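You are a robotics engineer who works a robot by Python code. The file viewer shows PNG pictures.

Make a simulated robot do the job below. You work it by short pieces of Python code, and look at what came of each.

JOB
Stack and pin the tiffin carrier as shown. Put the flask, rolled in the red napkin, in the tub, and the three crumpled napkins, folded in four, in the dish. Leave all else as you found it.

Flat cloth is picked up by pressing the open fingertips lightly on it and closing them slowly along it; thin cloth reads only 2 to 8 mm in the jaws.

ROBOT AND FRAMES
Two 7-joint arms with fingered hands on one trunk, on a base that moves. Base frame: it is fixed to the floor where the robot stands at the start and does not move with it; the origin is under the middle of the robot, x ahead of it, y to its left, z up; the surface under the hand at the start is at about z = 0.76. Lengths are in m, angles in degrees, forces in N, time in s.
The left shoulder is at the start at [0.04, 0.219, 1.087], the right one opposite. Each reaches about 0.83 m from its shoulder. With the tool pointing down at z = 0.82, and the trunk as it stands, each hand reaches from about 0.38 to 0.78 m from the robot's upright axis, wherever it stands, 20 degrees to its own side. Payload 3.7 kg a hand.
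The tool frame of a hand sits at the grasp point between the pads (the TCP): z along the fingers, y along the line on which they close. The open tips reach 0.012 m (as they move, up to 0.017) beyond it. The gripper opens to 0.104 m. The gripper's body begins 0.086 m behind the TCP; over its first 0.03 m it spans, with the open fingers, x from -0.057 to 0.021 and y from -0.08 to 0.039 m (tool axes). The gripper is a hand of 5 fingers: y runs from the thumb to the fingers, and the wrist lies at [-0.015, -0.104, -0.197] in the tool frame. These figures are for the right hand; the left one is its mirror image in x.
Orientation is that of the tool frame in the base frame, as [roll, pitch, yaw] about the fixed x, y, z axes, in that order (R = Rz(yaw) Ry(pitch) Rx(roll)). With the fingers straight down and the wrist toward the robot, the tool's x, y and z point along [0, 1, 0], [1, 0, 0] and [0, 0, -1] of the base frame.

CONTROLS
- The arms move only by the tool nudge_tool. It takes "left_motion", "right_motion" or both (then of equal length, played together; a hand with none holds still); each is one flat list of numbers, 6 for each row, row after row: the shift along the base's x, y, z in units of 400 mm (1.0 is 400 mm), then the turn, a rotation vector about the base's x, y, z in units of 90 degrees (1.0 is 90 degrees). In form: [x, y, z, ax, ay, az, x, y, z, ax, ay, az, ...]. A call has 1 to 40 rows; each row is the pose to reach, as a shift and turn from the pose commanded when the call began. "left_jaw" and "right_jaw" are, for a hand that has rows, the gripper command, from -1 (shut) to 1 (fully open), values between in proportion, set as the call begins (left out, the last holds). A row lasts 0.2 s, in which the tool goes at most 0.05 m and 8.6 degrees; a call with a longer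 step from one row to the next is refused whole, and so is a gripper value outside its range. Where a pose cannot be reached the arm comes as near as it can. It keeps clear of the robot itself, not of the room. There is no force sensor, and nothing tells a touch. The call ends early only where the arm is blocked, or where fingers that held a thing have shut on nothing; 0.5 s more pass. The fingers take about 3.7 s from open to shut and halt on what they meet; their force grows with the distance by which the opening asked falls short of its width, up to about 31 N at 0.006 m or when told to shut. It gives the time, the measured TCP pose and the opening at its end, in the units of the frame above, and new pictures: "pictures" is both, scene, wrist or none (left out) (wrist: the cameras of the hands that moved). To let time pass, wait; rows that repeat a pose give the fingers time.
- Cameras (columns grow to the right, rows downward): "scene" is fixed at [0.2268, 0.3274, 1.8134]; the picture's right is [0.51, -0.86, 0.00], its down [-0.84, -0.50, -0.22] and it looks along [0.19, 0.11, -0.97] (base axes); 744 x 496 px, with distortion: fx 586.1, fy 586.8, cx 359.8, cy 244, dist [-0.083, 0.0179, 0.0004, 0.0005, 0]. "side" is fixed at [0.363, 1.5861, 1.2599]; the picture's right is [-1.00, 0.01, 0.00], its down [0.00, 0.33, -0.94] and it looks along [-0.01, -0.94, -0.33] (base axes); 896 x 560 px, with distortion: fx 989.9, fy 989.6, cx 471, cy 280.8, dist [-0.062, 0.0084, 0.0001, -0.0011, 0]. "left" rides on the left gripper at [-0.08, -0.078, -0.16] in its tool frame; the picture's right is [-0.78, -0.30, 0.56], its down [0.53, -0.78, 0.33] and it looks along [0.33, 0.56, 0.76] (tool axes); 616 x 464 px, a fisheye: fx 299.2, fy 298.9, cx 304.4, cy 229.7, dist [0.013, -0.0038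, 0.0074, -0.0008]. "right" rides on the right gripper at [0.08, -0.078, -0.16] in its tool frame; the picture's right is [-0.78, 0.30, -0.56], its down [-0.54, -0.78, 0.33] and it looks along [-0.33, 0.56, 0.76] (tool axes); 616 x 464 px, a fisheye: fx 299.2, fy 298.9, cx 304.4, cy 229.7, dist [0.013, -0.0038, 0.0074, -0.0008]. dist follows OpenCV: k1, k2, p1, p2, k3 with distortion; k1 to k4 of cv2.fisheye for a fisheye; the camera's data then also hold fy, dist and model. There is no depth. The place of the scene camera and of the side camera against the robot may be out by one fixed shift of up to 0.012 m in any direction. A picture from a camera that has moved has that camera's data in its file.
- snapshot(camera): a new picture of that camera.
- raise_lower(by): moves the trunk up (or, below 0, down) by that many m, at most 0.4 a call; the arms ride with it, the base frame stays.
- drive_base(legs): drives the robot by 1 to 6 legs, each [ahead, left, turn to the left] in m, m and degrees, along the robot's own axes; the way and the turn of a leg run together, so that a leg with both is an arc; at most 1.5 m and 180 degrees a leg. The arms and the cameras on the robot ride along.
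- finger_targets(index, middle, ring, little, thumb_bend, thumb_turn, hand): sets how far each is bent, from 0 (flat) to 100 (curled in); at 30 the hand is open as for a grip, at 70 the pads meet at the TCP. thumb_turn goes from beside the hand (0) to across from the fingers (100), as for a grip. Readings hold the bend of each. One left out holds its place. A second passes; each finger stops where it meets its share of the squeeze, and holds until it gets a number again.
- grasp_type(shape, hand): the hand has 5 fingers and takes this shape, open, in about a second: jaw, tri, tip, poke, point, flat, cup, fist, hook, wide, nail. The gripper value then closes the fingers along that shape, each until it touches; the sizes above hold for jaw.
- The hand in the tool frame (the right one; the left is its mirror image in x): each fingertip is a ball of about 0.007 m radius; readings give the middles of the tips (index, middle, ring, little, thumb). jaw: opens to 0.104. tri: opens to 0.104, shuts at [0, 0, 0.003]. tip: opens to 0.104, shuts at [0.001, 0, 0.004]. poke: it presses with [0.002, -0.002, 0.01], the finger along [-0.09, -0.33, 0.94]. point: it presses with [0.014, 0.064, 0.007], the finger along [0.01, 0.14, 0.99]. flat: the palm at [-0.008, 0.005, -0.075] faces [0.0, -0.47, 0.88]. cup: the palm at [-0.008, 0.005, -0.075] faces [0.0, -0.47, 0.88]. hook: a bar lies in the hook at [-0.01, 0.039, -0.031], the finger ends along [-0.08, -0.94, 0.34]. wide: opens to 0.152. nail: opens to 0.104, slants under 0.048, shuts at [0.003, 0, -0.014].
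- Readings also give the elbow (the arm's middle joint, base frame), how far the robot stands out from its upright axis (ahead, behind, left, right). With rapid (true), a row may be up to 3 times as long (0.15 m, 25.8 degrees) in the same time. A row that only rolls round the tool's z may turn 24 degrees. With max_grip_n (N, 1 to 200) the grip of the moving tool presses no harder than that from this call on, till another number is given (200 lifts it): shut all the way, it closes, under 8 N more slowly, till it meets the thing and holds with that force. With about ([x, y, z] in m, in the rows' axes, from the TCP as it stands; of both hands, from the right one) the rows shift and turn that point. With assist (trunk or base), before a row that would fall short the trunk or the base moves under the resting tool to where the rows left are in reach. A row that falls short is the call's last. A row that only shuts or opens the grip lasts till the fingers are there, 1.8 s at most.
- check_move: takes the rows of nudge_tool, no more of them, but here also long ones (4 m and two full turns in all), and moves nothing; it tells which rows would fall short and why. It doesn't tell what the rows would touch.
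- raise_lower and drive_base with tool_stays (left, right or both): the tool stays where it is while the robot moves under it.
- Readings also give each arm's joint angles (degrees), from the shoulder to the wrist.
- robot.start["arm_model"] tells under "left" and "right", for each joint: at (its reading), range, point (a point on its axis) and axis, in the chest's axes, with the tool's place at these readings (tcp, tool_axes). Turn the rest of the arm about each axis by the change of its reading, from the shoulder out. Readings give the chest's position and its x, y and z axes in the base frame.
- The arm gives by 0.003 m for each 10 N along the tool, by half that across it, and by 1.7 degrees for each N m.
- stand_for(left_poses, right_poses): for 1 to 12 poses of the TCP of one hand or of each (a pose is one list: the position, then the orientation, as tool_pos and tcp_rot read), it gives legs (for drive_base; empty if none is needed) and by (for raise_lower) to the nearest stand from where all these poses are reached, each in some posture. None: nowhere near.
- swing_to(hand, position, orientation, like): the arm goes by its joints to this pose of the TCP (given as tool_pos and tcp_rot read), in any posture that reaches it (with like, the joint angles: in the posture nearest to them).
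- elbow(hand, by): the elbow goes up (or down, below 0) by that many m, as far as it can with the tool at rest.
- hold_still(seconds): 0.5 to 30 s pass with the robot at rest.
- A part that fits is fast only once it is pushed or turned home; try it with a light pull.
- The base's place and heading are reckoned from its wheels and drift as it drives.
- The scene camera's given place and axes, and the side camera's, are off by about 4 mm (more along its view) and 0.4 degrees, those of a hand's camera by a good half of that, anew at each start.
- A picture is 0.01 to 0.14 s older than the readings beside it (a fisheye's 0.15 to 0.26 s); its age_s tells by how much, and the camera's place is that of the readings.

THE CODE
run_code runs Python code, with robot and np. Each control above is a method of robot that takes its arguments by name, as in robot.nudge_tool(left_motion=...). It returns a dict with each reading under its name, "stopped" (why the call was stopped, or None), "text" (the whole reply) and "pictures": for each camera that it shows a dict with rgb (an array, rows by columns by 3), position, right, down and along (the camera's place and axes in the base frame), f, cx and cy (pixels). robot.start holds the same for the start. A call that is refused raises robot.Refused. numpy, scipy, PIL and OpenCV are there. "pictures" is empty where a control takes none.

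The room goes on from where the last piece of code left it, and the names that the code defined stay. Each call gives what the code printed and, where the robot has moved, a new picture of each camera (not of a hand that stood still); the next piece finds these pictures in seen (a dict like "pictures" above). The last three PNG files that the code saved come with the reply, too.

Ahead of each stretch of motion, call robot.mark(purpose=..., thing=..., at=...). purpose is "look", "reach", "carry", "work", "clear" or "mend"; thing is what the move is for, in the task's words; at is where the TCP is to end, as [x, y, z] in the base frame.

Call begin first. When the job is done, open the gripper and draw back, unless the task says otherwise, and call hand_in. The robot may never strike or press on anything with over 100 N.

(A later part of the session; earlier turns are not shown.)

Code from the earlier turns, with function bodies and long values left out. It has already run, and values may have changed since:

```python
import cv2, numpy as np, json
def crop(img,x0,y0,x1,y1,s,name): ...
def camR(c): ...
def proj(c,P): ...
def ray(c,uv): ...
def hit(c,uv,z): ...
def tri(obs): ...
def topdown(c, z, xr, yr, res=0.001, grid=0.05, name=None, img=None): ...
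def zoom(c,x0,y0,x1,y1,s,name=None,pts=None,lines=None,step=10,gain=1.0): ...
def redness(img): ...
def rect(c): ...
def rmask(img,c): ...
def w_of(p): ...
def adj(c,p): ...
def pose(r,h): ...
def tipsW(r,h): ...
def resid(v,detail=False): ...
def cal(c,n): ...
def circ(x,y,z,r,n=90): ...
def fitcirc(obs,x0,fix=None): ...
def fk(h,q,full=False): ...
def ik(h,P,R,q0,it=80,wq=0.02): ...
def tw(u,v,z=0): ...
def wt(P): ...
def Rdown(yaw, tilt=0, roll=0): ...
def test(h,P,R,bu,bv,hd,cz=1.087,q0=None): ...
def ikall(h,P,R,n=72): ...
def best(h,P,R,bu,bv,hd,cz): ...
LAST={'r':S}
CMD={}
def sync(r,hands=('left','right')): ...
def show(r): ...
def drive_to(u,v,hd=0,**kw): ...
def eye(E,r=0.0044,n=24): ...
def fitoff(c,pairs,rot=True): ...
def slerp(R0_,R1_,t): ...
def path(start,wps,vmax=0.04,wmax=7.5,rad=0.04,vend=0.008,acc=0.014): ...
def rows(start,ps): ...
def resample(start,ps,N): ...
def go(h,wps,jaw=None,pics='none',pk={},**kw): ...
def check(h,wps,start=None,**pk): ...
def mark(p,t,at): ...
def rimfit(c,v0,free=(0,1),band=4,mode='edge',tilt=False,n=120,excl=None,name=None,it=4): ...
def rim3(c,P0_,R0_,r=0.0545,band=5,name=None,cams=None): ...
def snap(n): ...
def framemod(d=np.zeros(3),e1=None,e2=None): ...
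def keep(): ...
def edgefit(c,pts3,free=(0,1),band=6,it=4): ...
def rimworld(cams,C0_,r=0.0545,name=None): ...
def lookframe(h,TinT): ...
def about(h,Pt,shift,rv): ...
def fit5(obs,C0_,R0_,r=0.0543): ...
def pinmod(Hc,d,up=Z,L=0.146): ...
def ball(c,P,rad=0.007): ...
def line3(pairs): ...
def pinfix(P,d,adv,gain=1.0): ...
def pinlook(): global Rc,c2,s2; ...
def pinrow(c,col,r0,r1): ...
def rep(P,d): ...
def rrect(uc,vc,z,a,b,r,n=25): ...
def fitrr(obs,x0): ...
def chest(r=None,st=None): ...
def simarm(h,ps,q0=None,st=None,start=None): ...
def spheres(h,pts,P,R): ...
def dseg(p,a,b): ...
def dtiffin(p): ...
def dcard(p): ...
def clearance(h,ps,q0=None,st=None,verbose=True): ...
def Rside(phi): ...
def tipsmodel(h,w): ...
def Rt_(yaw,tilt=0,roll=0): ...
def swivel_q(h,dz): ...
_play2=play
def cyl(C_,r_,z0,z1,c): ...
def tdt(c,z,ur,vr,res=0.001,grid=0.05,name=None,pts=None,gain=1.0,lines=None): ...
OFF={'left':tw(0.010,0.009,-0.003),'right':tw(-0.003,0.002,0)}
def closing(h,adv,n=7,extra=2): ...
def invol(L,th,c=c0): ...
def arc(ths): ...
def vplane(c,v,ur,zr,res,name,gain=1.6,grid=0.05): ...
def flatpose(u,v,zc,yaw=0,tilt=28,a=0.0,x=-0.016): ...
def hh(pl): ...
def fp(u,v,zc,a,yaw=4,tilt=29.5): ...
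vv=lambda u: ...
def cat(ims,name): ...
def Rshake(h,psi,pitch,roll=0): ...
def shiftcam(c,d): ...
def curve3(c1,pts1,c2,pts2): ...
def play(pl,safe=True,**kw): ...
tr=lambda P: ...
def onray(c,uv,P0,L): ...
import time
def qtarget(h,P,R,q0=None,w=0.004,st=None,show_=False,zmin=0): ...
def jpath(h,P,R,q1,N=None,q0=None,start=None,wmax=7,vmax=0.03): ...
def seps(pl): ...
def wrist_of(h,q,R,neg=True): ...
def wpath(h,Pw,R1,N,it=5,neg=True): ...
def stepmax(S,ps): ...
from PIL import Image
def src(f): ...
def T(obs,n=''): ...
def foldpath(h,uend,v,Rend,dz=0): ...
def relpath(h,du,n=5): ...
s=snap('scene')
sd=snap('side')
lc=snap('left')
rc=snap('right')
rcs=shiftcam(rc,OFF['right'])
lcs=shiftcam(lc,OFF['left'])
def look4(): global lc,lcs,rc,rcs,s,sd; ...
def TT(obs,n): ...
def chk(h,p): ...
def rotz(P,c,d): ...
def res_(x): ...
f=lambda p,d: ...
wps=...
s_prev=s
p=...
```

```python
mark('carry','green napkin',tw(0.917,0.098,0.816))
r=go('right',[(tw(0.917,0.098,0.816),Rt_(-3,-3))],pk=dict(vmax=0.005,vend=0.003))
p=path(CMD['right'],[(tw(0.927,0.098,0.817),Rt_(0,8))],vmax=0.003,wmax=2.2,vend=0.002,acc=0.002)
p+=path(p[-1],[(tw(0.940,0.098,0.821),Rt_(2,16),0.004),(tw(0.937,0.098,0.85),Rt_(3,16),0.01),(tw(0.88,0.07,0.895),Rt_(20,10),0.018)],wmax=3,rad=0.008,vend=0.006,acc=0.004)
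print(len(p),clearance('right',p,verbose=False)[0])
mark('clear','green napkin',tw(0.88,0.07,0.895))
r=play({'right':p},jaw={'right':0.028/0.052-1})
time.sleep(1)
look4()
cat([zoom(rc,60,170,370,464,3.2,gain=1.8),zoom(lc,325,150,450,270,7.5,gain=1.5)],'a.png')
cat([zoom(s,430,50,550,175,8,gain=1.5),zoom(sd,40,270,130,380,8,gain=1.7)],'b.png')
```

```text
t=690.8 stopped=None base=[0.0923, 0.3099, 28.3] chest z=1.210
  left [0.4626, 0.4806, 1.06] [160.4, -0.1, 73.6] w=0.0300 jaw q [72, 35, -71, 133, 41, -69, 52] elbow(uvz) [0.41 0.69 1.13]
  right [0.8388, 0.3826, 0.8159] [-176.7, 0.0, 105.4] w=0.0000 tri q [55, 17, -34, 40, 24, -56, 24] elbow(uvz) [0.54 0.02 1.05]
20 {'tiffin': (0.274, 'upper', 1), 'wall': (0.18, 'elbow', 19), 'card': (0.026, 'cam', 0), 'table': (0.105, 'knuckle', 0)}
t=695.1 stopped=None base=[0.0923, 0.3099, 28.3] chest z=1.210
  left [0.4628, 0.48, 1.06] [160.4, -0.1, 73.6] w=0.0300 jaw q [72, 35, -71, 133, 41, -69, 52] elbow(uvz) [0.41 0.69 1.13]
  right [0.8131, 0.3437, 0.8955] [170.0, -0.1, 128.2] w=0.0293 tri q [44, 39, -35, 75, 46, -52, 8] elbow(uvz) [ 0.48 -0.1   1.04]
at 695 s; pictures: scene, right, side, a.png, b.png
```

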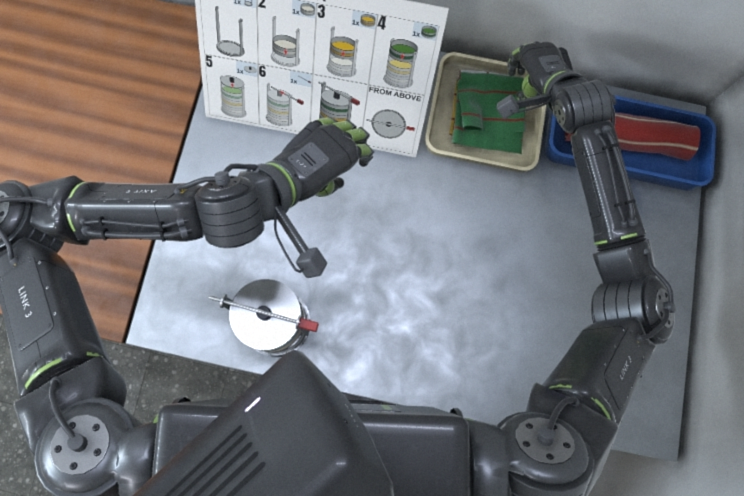

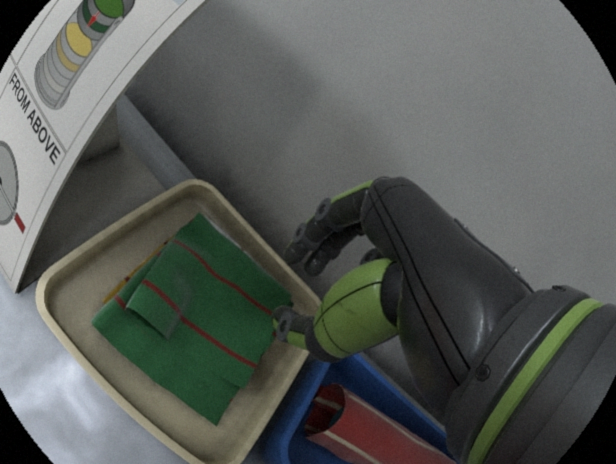

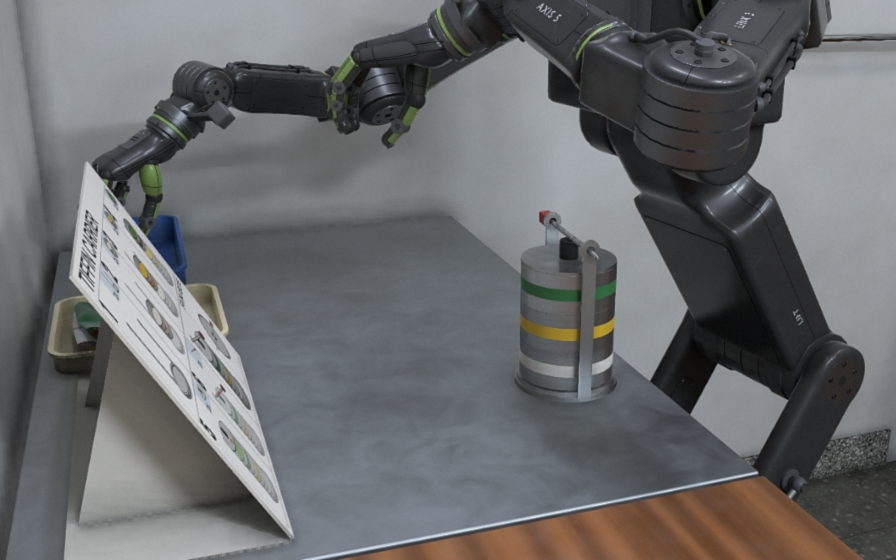

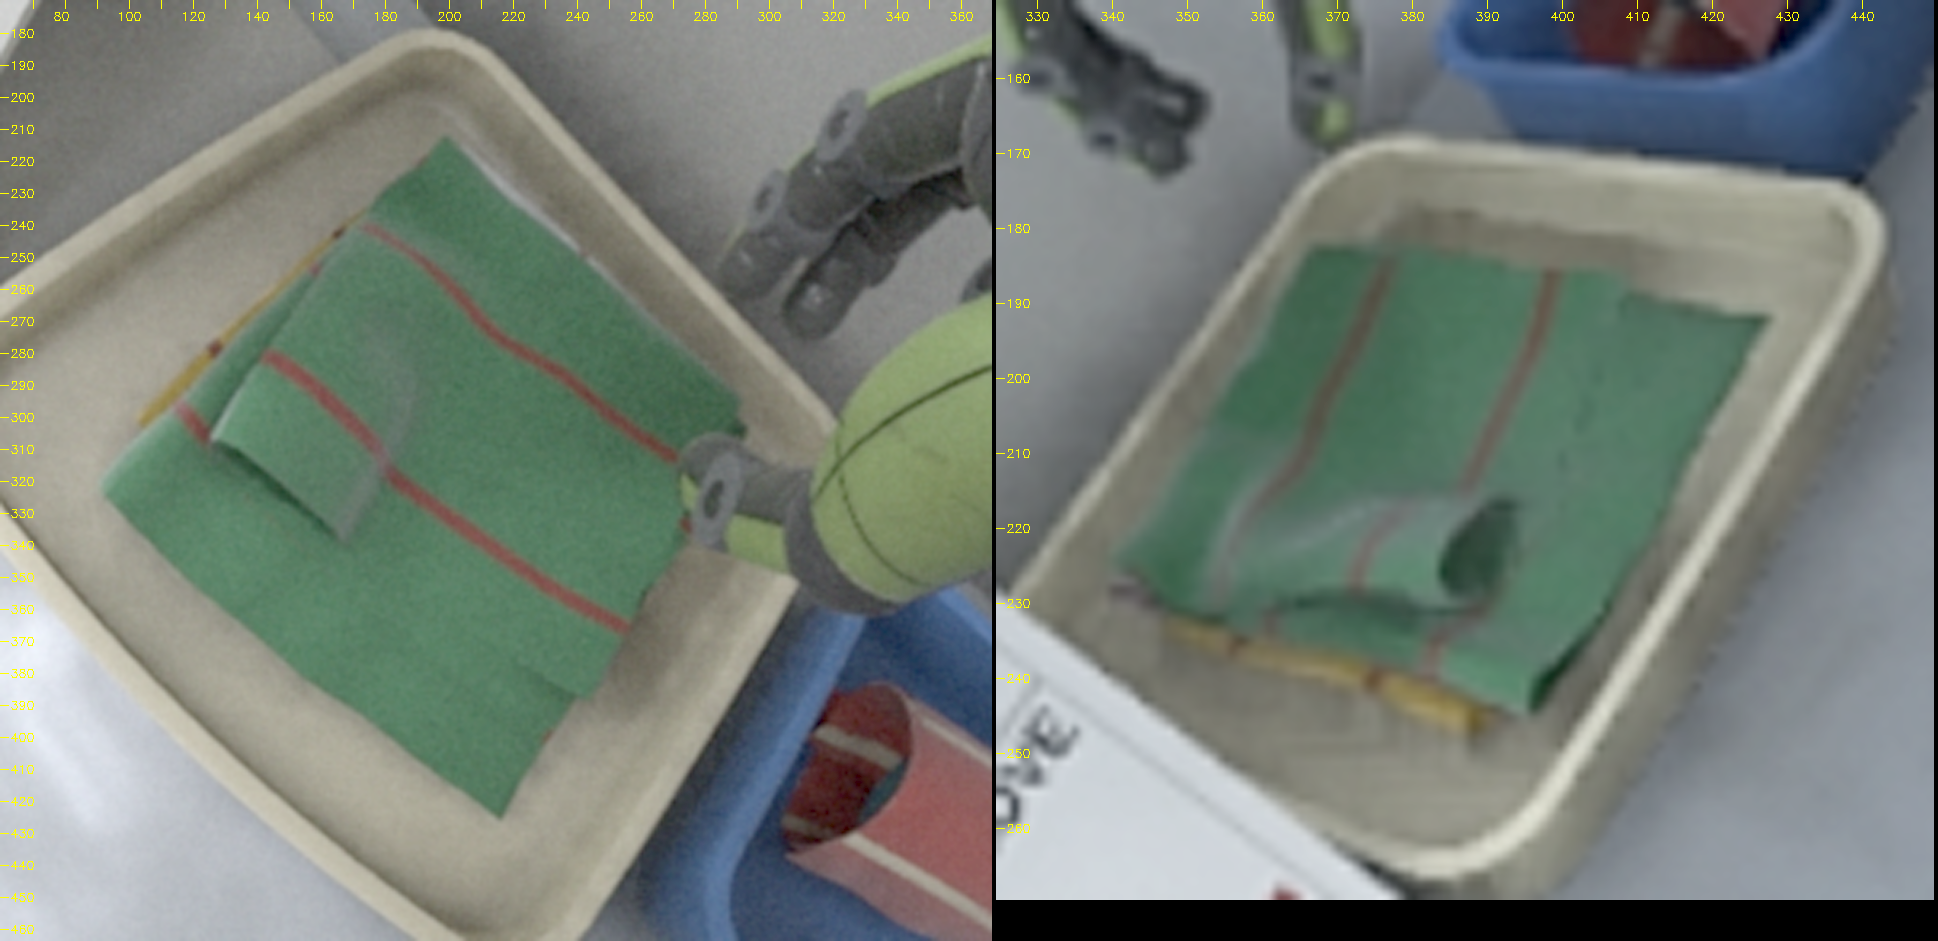

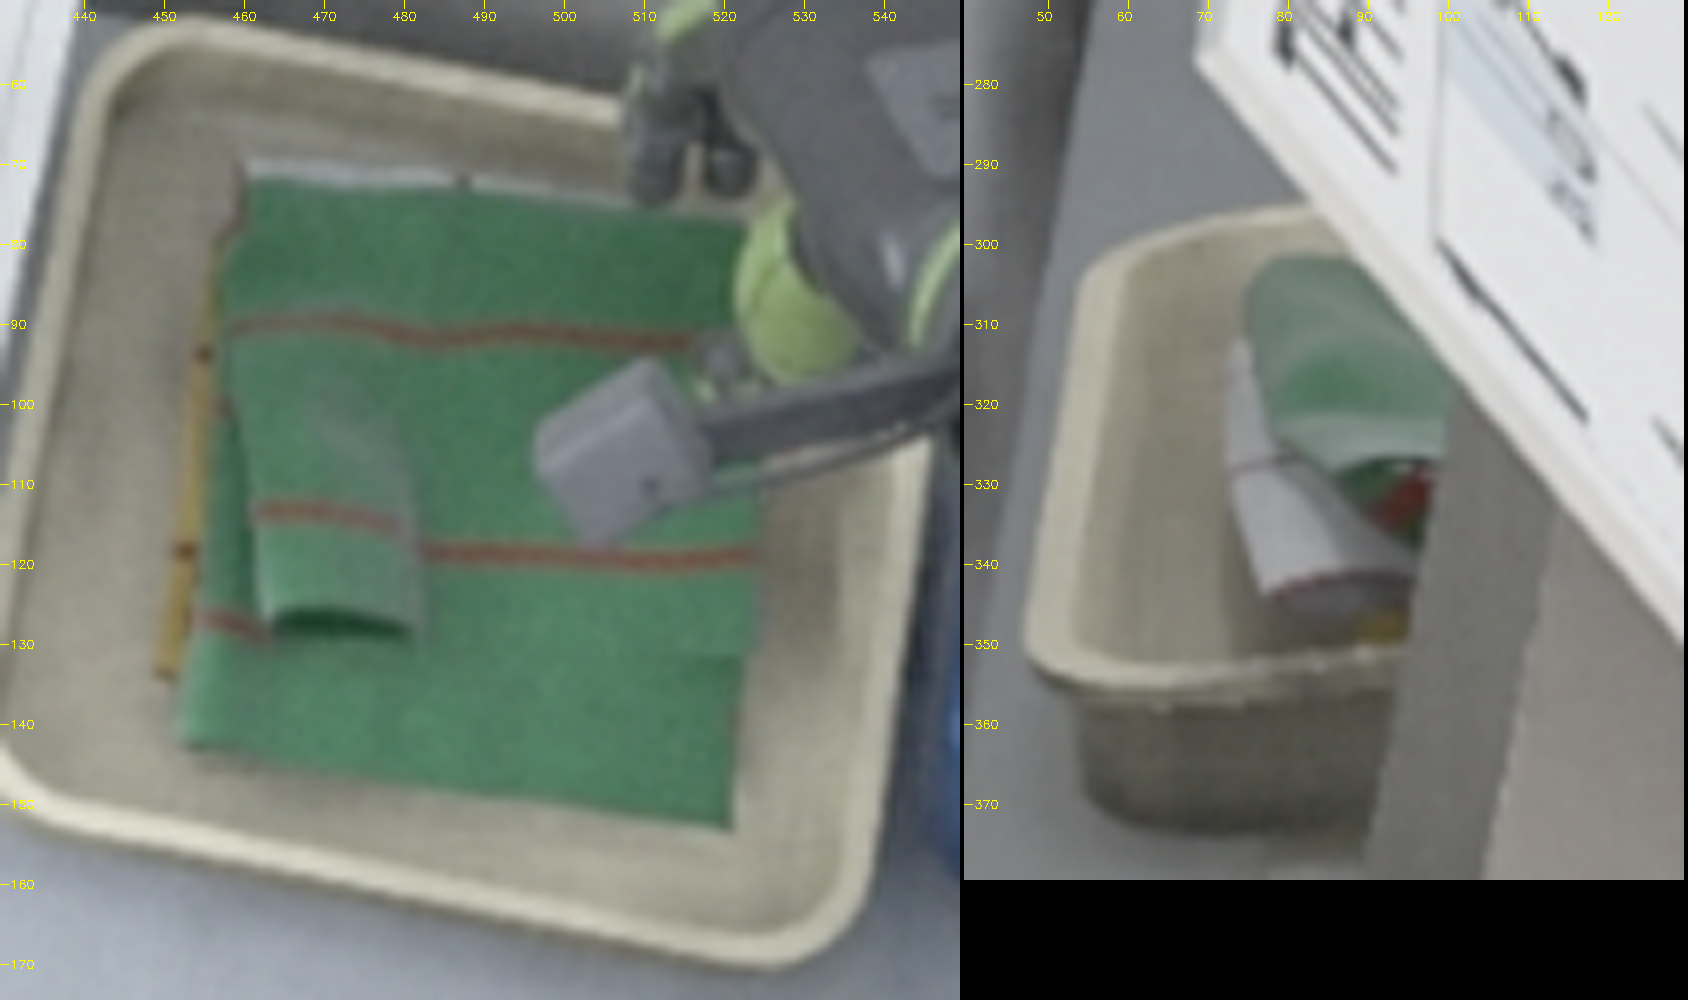

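```python
T([(s,(452.5,143)),(lcs,(396,245)),(rcs,(93,325))],'bottom left')
T([(s,(521,153)),(lcs,(427.5,192)),(rcs,(216,425))],'bottom right')
T([(s,(523.5,131.5)),(lcs,(409,188)),(rcs,(244,388))],'top right')
T([(s,(524,119)),(lcs,(398.5,185.5)),(rcs,(256,367))],'top s1 right')
T([(s,(463,128.5)),(lcs,(385,229)),(rcs,(126,308))],'tube end left')
T([(s,(472,125.5)),(lcs,(384.5,221)),(rcs,(146,321))],'tube end top')
T([(s,(481,129)),(lcs,(393,216.5)),(rcs,(167,339))],'tube end right')
T([(s,(461,113.5)),(lcs,(373,228)),(rcs,(142,281))],'tube s1 left')
T([(s,(482,118)),(lcs,(387,215)),(rcs,(181,319))],'s1 foot')
T([(s,(458,91)),(lcs,(353,229)),(rcs,(174,241))],'s2 left')
T([(s,(460,72)),(lcs,(340.5,225)),(rcs,(199,212)),(sd,(80,324))],'crease left')
T([(lcs,(366.5,183)),(rcs,(291,297)),(sd,(76,304))],'crease right')
T([(s,(487,72)),(rcs,(244,250)),(sd,(73,328))],'white s2 crease')
a=tdt(s,0.785,(0.76,0.98),(-0.01,0.21),res=0.0003,grid=0.02,gain=1.5)
b=tdt(rcs,0.785,(0.76,0.98),(-0.01,0.21),res=0.0003,grid=0.02,gain=1.8)
cat([a,b],'a.png')
```

```text
bottom left [0.7863 0.1524 0.7814] [[0.8, 1.4], [1.8, -1.0], [-0.3, -8.4]]
bottom right [0.7987 0.0193 0.7729] [[0.7, 0.9], [0.4, -1.3], [-2.7, -4.2]]
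top right [0.8415 0.0217 0.7798] [[0.9, 0.5], [0.6, -1.1], [-2.8, -3.9]]
top s1 right [0.8624 0.0266 0.789 ] [[0.6, 0.7], [0.6, -0.8], [-1.7, -3.6]]
tube end left [0.8106 0.1404 0.8042] [[0.6, 0.6], [1.1, -0.3], [-0.1, -4.8]]
tube end top [0.817  0.125  0.8087] [[0.6, 1.1], [2.2, -1.1], [-0.4, -9.0]]
tube end right [0.8228 0.1037 0.7917] [[1.4, 0.8], [1.3, -0.6], [-2.0, -6.9]]
tube s1 left [0.8357 0.1483 0.8081] [[0.9, 1.9], [0.3, 0.1], [1.2, -5.6]]
s1 foot [0.8449 0.1046 0.7889] [[1.4, 1.9], [-0.6, 0.2], [-0.2, -3.9]]
s2 left [0.8859 0.1607 0.8022] [[1.2, 1.0], [1.1, 0.5], [0.9, -5.2]]
crease left [0.9286 0.1643 0.8058] [[1.1, -0.8], [-1.4, 0.6], [5.8, -2.1], [7.2, 3.3]]
crease right [0.9468 0.0394 0.795 ] [[0.9, 0.5], [1.1, -1.6], [0.1, -0.5]]
white s2 crease [0.949  0.1108 0.7863] [[0.9, 0.4], [-0.2, -1.8], [0.4, 0.5]]
at 695 s; pictures: a.png
```

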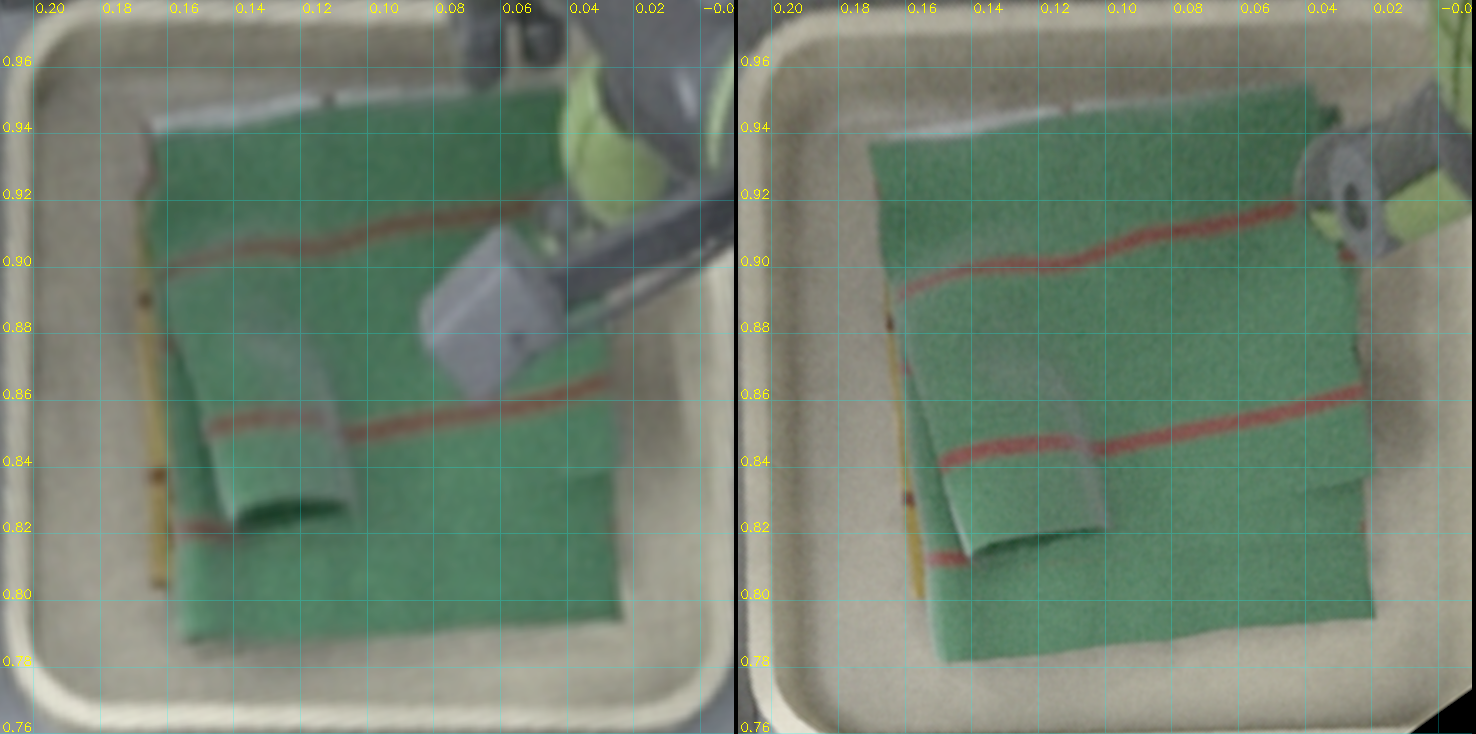

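```python
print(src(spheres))
mark('mend','green napkin',tw(0.805,0.055,0.83))
r=go('right',[(tw(0.805,0.055,0.85),Rt_(5,6))],pk=dict(vmax=0.02,vend=0.006))
r=robot.grasp_type(shape='flat',hand='right'); LAST['r']=r
print(r['text'][:300]); print(r['right_fingertips']); print([np.round(wt(p),3) for p in tipsW(r,'right')])
look4()
cat([zoom(rc,60,60,420,400,2.8,gain=1.6),zoom(lc,300,90,480,280,5,gain=1.4)],'a.png')
```

```text
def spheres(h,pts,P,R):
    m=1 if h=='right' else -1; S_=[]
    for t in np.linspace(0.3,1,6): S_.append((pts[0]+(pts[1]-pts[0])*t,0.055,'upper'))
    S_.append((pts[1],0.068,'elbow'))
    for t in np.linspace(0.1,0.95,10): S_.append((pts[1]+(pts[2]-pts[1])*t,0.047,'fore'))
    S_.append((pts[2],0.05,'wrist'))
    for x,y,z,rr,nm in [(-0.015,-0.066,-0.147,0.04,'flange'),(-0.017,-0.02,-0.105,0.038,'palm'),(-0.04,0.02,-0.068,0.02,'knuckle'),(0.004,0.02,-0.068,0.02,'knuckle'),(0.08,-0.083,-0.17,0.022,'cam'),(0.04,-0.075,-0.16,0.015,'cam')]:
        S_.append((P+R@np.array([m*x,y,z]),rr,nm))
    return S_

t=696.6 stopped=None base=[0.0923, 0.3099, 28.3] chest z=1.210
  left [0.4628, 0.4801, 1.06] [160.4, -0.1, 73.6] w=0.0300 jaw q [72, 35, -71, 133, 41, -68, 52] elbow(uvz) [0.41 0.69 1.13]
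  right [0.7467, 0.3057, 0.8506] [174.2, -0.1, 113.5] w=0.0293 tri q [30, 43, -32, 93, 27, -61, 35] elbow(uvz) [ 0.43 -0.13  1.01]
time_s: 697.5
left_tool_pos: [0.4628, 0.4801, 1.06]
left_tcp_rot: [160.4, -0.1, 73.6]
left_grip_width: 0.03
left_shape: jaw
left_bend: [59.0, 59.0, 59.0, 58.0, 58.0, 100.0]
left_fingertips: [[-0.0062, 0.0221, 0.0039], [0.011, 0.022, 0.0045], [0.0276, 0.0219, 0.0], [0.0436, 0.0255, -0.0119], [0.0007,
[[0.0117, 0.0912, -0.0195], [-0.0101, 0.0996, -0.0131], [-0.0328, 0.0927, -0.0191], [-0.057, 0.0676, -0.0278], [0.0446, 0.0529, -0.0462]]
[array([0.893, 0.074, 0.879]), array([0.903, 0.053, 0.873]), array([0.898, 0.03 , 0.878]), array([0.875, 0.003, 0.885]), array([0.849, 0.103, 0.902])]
at 697 s; pictures: scene, right, side, a.png
```

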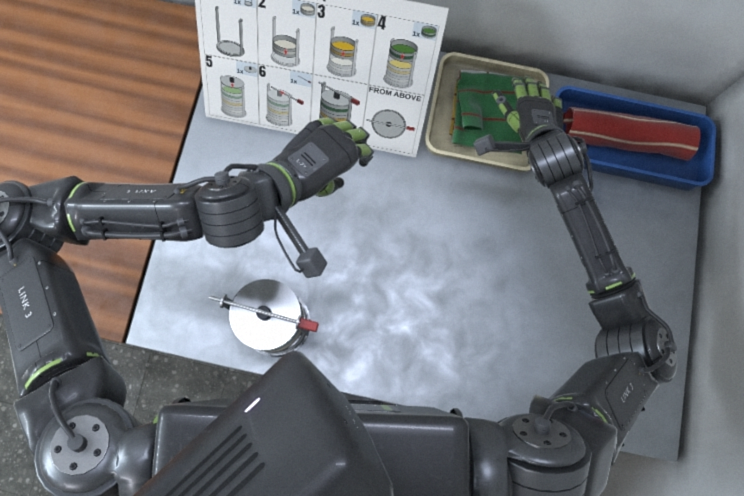

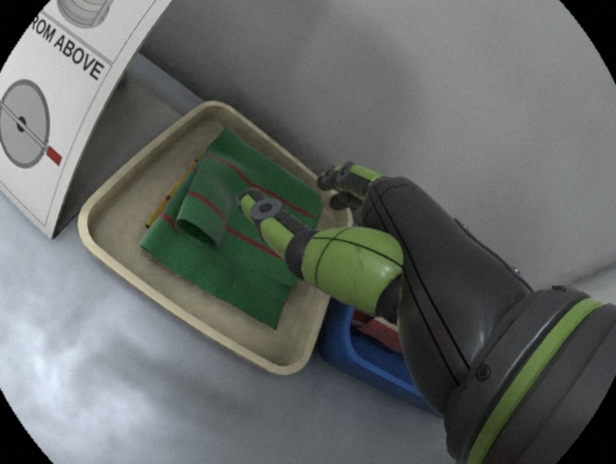

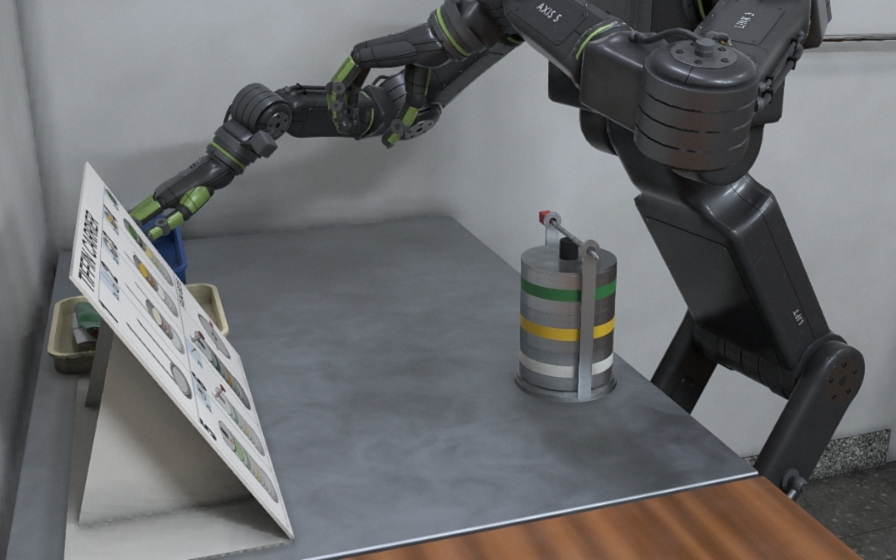

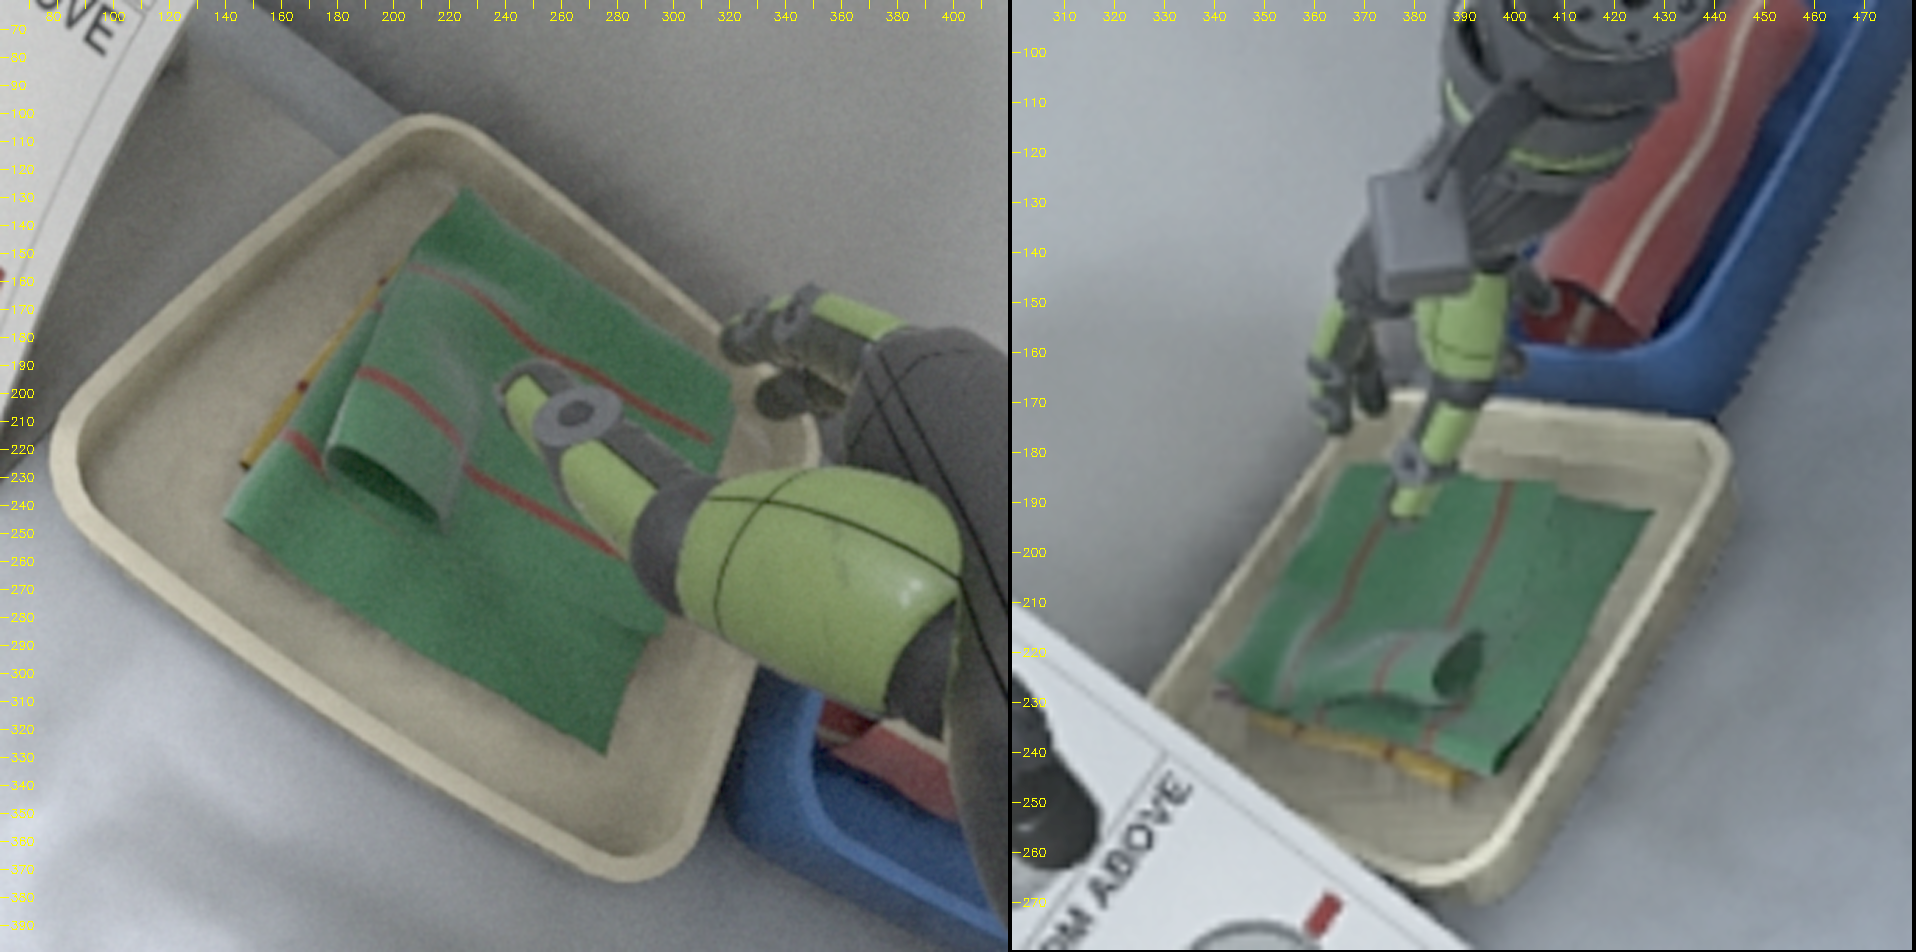

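```python
look4()
zoom(s,410,30,570,190,5,name='a.png')
zoom(lc,300,120,480,300,5,name='b.png')
Image.fromarray(rc['rgb']).resize((1232,928)).save('c.png')
print(LAST['r'].keys())
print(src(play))
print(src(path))
```

```text
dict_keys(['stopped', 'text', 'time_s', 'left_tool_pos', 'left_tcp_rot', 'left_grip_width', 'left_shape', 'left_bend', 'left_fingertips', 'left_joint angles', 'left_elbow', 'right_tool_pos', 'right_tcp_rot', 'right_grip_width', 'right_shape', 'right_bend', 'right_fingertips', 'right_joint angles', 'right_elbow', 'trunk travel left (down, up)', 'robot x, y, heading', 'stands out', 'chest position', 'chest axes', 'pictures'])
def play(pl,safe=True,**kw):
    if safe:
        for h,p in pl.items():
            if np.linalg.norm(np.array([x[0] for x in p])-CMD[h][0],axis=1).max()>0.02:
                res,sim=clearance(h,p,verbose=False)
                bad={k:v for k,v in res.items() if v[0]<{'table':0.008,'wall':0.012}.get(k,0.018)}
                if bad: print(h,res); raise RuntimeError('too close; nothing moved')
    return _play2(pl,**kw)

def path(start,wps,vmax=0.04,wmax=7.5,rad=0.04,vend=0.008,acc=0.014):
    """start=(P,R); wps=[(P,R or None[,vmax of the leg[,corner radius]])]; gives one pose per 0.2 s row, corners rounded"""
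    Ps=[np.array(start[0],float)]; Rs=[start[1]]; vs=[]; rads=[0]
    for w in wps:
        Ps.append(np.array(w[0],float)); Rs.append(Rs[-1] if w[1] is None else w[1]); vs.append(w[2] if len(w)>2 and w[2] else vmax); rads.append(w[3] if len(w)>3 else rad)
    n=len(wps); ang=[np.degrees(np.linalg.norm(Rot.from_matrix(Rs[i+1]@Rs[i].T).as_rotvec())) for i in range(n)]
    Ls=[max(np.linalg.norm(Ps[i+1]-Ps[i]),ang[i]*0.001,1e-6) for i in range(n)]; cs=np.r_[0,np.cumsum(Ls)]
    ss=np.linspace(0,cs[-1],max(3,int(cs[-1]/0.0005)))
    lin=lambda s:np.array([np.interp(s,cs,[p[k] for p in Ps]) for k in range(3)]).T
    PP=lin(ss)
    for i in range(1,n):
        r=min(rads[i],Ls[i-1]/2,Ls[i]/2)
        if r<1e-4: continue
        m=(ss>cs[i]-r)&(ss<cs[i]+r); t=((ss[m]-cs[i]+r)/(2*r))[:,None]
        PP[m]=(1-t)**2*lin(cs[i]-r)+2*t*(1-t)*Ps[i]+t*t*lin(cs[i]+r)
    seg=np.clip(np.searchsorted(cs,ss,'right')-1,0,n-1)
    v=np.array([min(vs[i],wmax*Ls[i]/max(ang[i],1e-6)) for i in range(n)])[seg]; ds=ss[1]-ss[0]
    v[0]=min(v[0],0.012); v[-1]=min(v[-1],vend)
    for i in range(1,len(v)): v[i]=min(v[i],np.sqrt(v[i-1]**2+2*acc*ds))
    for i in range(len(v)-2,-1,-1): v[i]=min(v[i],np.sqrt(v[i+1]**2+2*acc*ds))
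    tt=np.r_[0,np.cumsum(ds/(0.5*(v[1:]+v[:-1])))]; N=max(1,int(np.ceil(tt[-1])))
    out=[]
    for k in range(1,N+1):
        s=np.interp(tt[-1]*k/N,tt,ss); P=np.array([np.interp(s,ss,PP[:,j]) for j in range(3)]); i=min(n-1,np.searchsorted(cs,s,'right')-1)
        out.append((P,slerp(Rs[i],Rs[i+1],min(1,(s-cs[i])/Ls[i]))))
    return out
at 697 s; pictures: a.png, b.png, c.png
```

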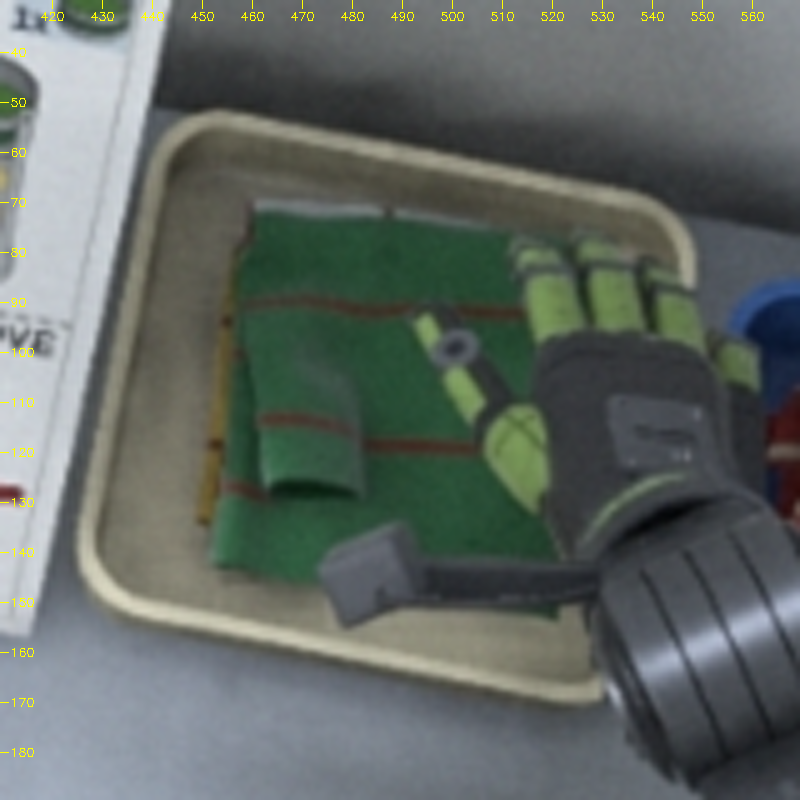

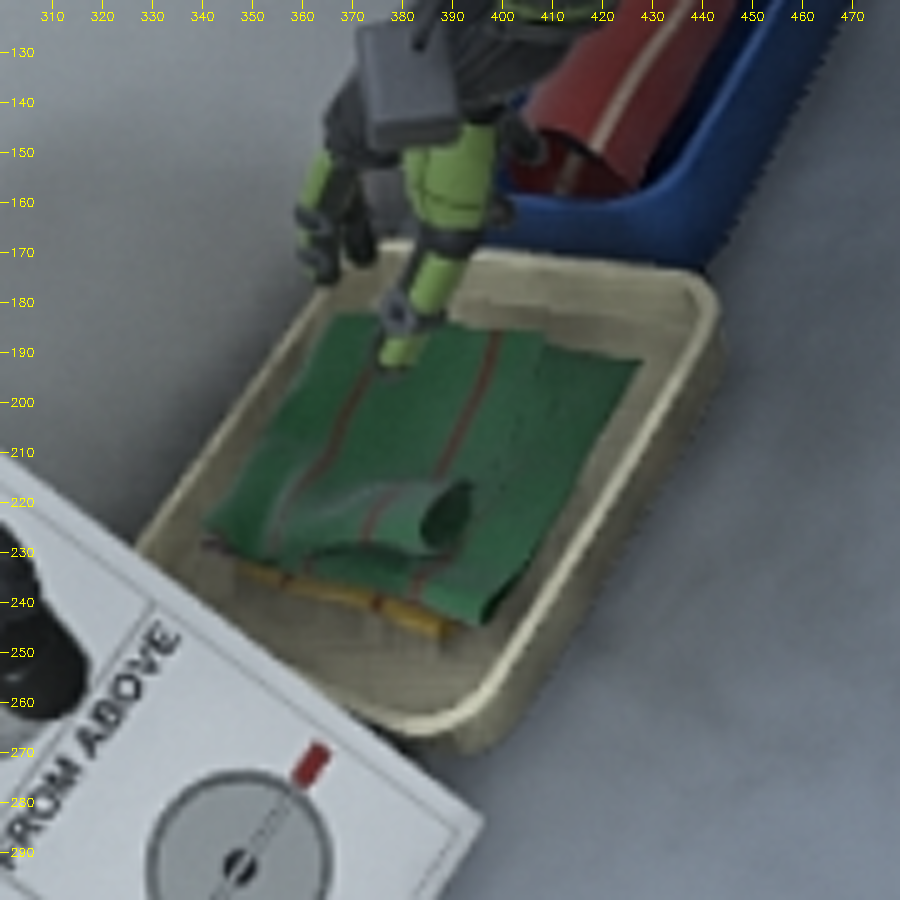

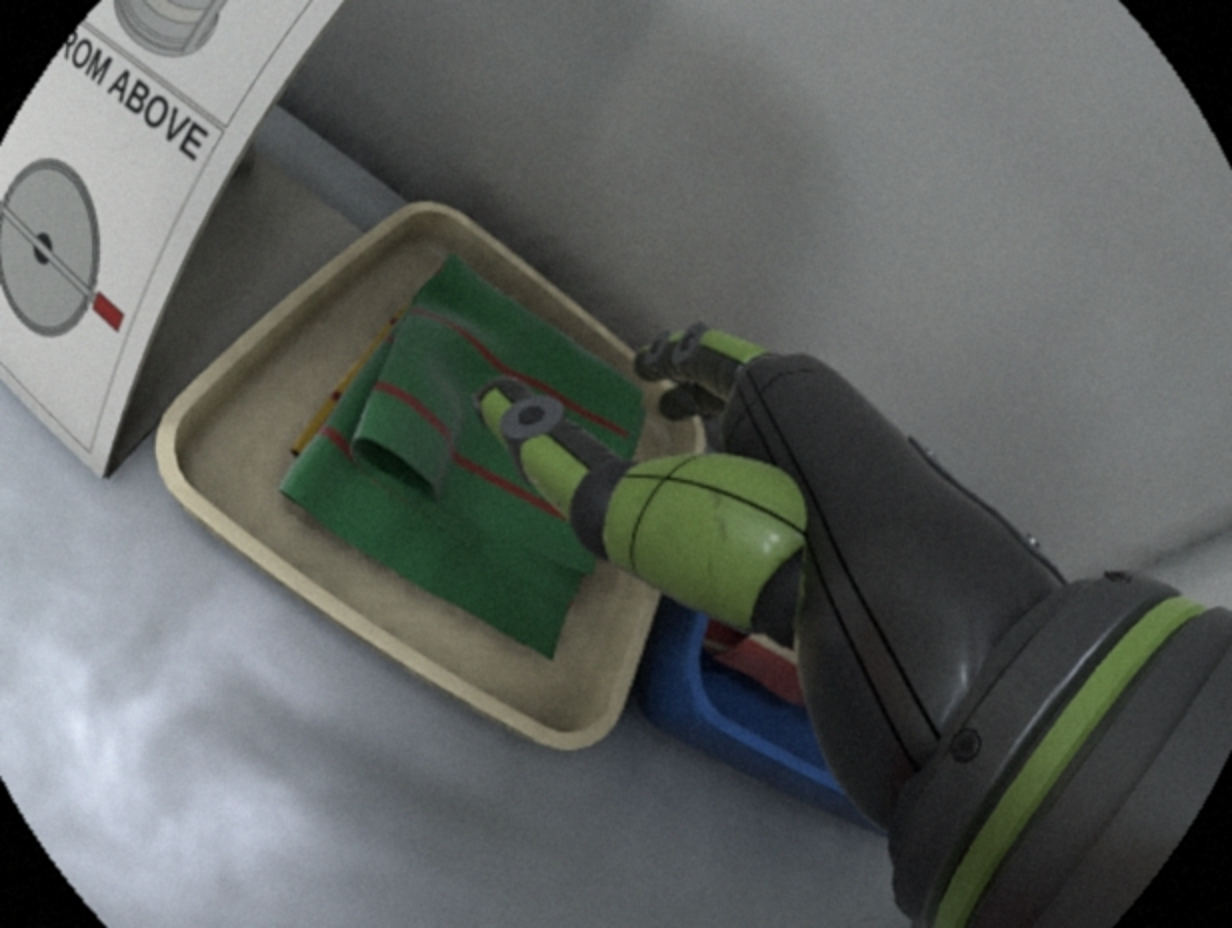

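```python
r=LAST['r']
tips=np.array(r['right_fingertips']); print(tips)
R=Rt_(5,6)
def tcp_for(tipuvz,R,k=1):
    return tw(*tipuvz)-R@tips[k]-OFF['right']
P1=tcp_for((0.905,0.066,0.797),R)
print(wt(P1),[np.round(wt(P1+R@t+OFF['right']),3) for t in tips])
pl=path(CMD['right'],[(P1+np.array([0,0,0.02]),R,0.03),(P1,R,0.008)],vend=0.004)
print(len(pl),clearance('right',pl,verbose=False)[0])
print(chk('right',pl))
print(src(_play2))
```

```text
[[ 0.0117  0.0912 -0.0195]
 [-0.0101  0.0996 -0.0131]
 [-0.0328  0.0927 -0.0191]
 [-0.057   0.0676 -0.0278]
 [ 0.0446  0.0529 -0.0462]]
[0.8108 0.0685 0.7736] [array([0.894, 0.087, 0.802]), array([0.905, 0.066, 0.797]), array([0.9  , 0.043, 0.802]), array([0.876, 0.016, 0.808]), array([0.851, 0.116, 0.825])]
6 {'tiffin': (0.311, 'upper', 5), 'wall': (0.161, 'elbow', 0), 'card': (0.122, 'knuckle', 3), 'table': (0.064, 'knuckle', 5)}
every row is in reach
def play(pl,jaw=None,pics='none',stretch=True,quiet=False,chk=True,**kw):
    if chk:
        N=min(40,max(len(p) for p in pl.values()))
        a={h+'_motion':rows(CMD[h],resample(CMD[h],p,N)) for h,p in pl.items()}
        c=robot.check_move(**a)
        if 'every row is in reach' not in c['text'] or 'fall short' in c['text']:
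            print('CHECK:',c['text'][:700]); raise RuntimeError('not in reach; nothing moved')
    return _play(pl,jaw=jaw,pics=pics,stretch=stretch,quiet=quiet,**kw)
at 697 s; pictures: scene, side
```

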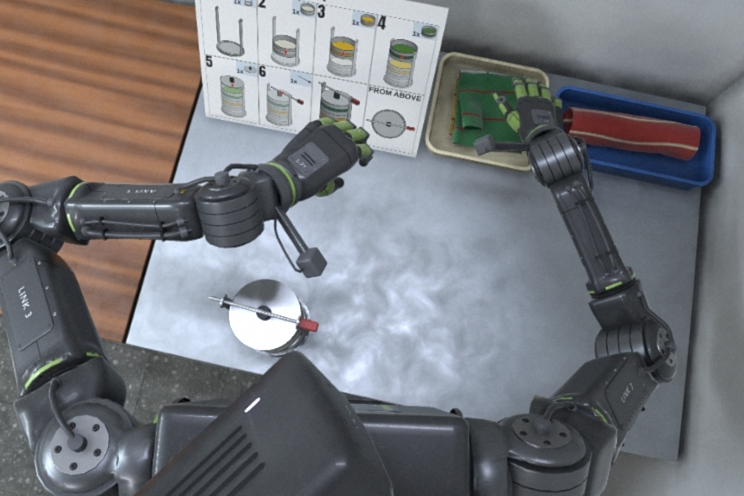

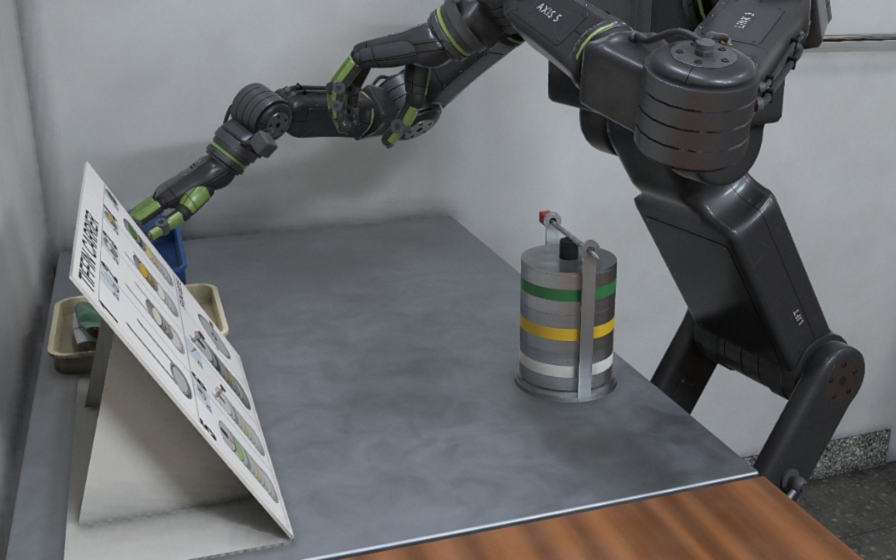

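```python
P2=tcp_for((0.885,0.066,0.796),R)
mark('work','green napkin',P2)
pl=path(CMD['right'],[(P1+np.array([0,0,0.02]),R,0.03),(P1,R,0.008,0.003),(P2,R,0.006)],vend=0.004)
r=play({'right':pl})
print(r['stopped'],wt(np.array(r['right_tool_pos'])),r['right_fingertips'])
look4()
zoom(s,410,30,570,190,5,name='a.png')
zoom(lc,300,120,480,300,5,name='b.png')
Image.fromarray(rc['rgb']).resize((1232,928)).save('c.png')
```

```text
t=699.7 stopped=None base=[0.0923, 0.3099, 28.3] chest z=1.210
  left [0.4627, 0.4802, 1.06] [160.4, -0.1, 73.6] w=0.0300 jaw q [72, 35, -71, 133, 41, -68, 52] elbow(uvz) [0.41 0.69 1.13]
  right [0.7286, 0.3146, 0.7729] [174.2, -0.1, 113.7] w=0.0961 flat q [24, 38, -34, 86, 19, -52, 37] elbow(uvz) [ 0.42 -0.11  0.98]
None [0.7907 0.0685 0.7729] [[0.012, 0.0962, -0.0242], [-0.0096, 0.1056, -0.0194], [-0.0328, 0.0988, -0.0244], [-0.0541, 0.0769, -0.0369], [0.041, 0.0563, -0.0469]]
at 700 s; pictures: scene, right, side, a.png, b.png, c.png
```

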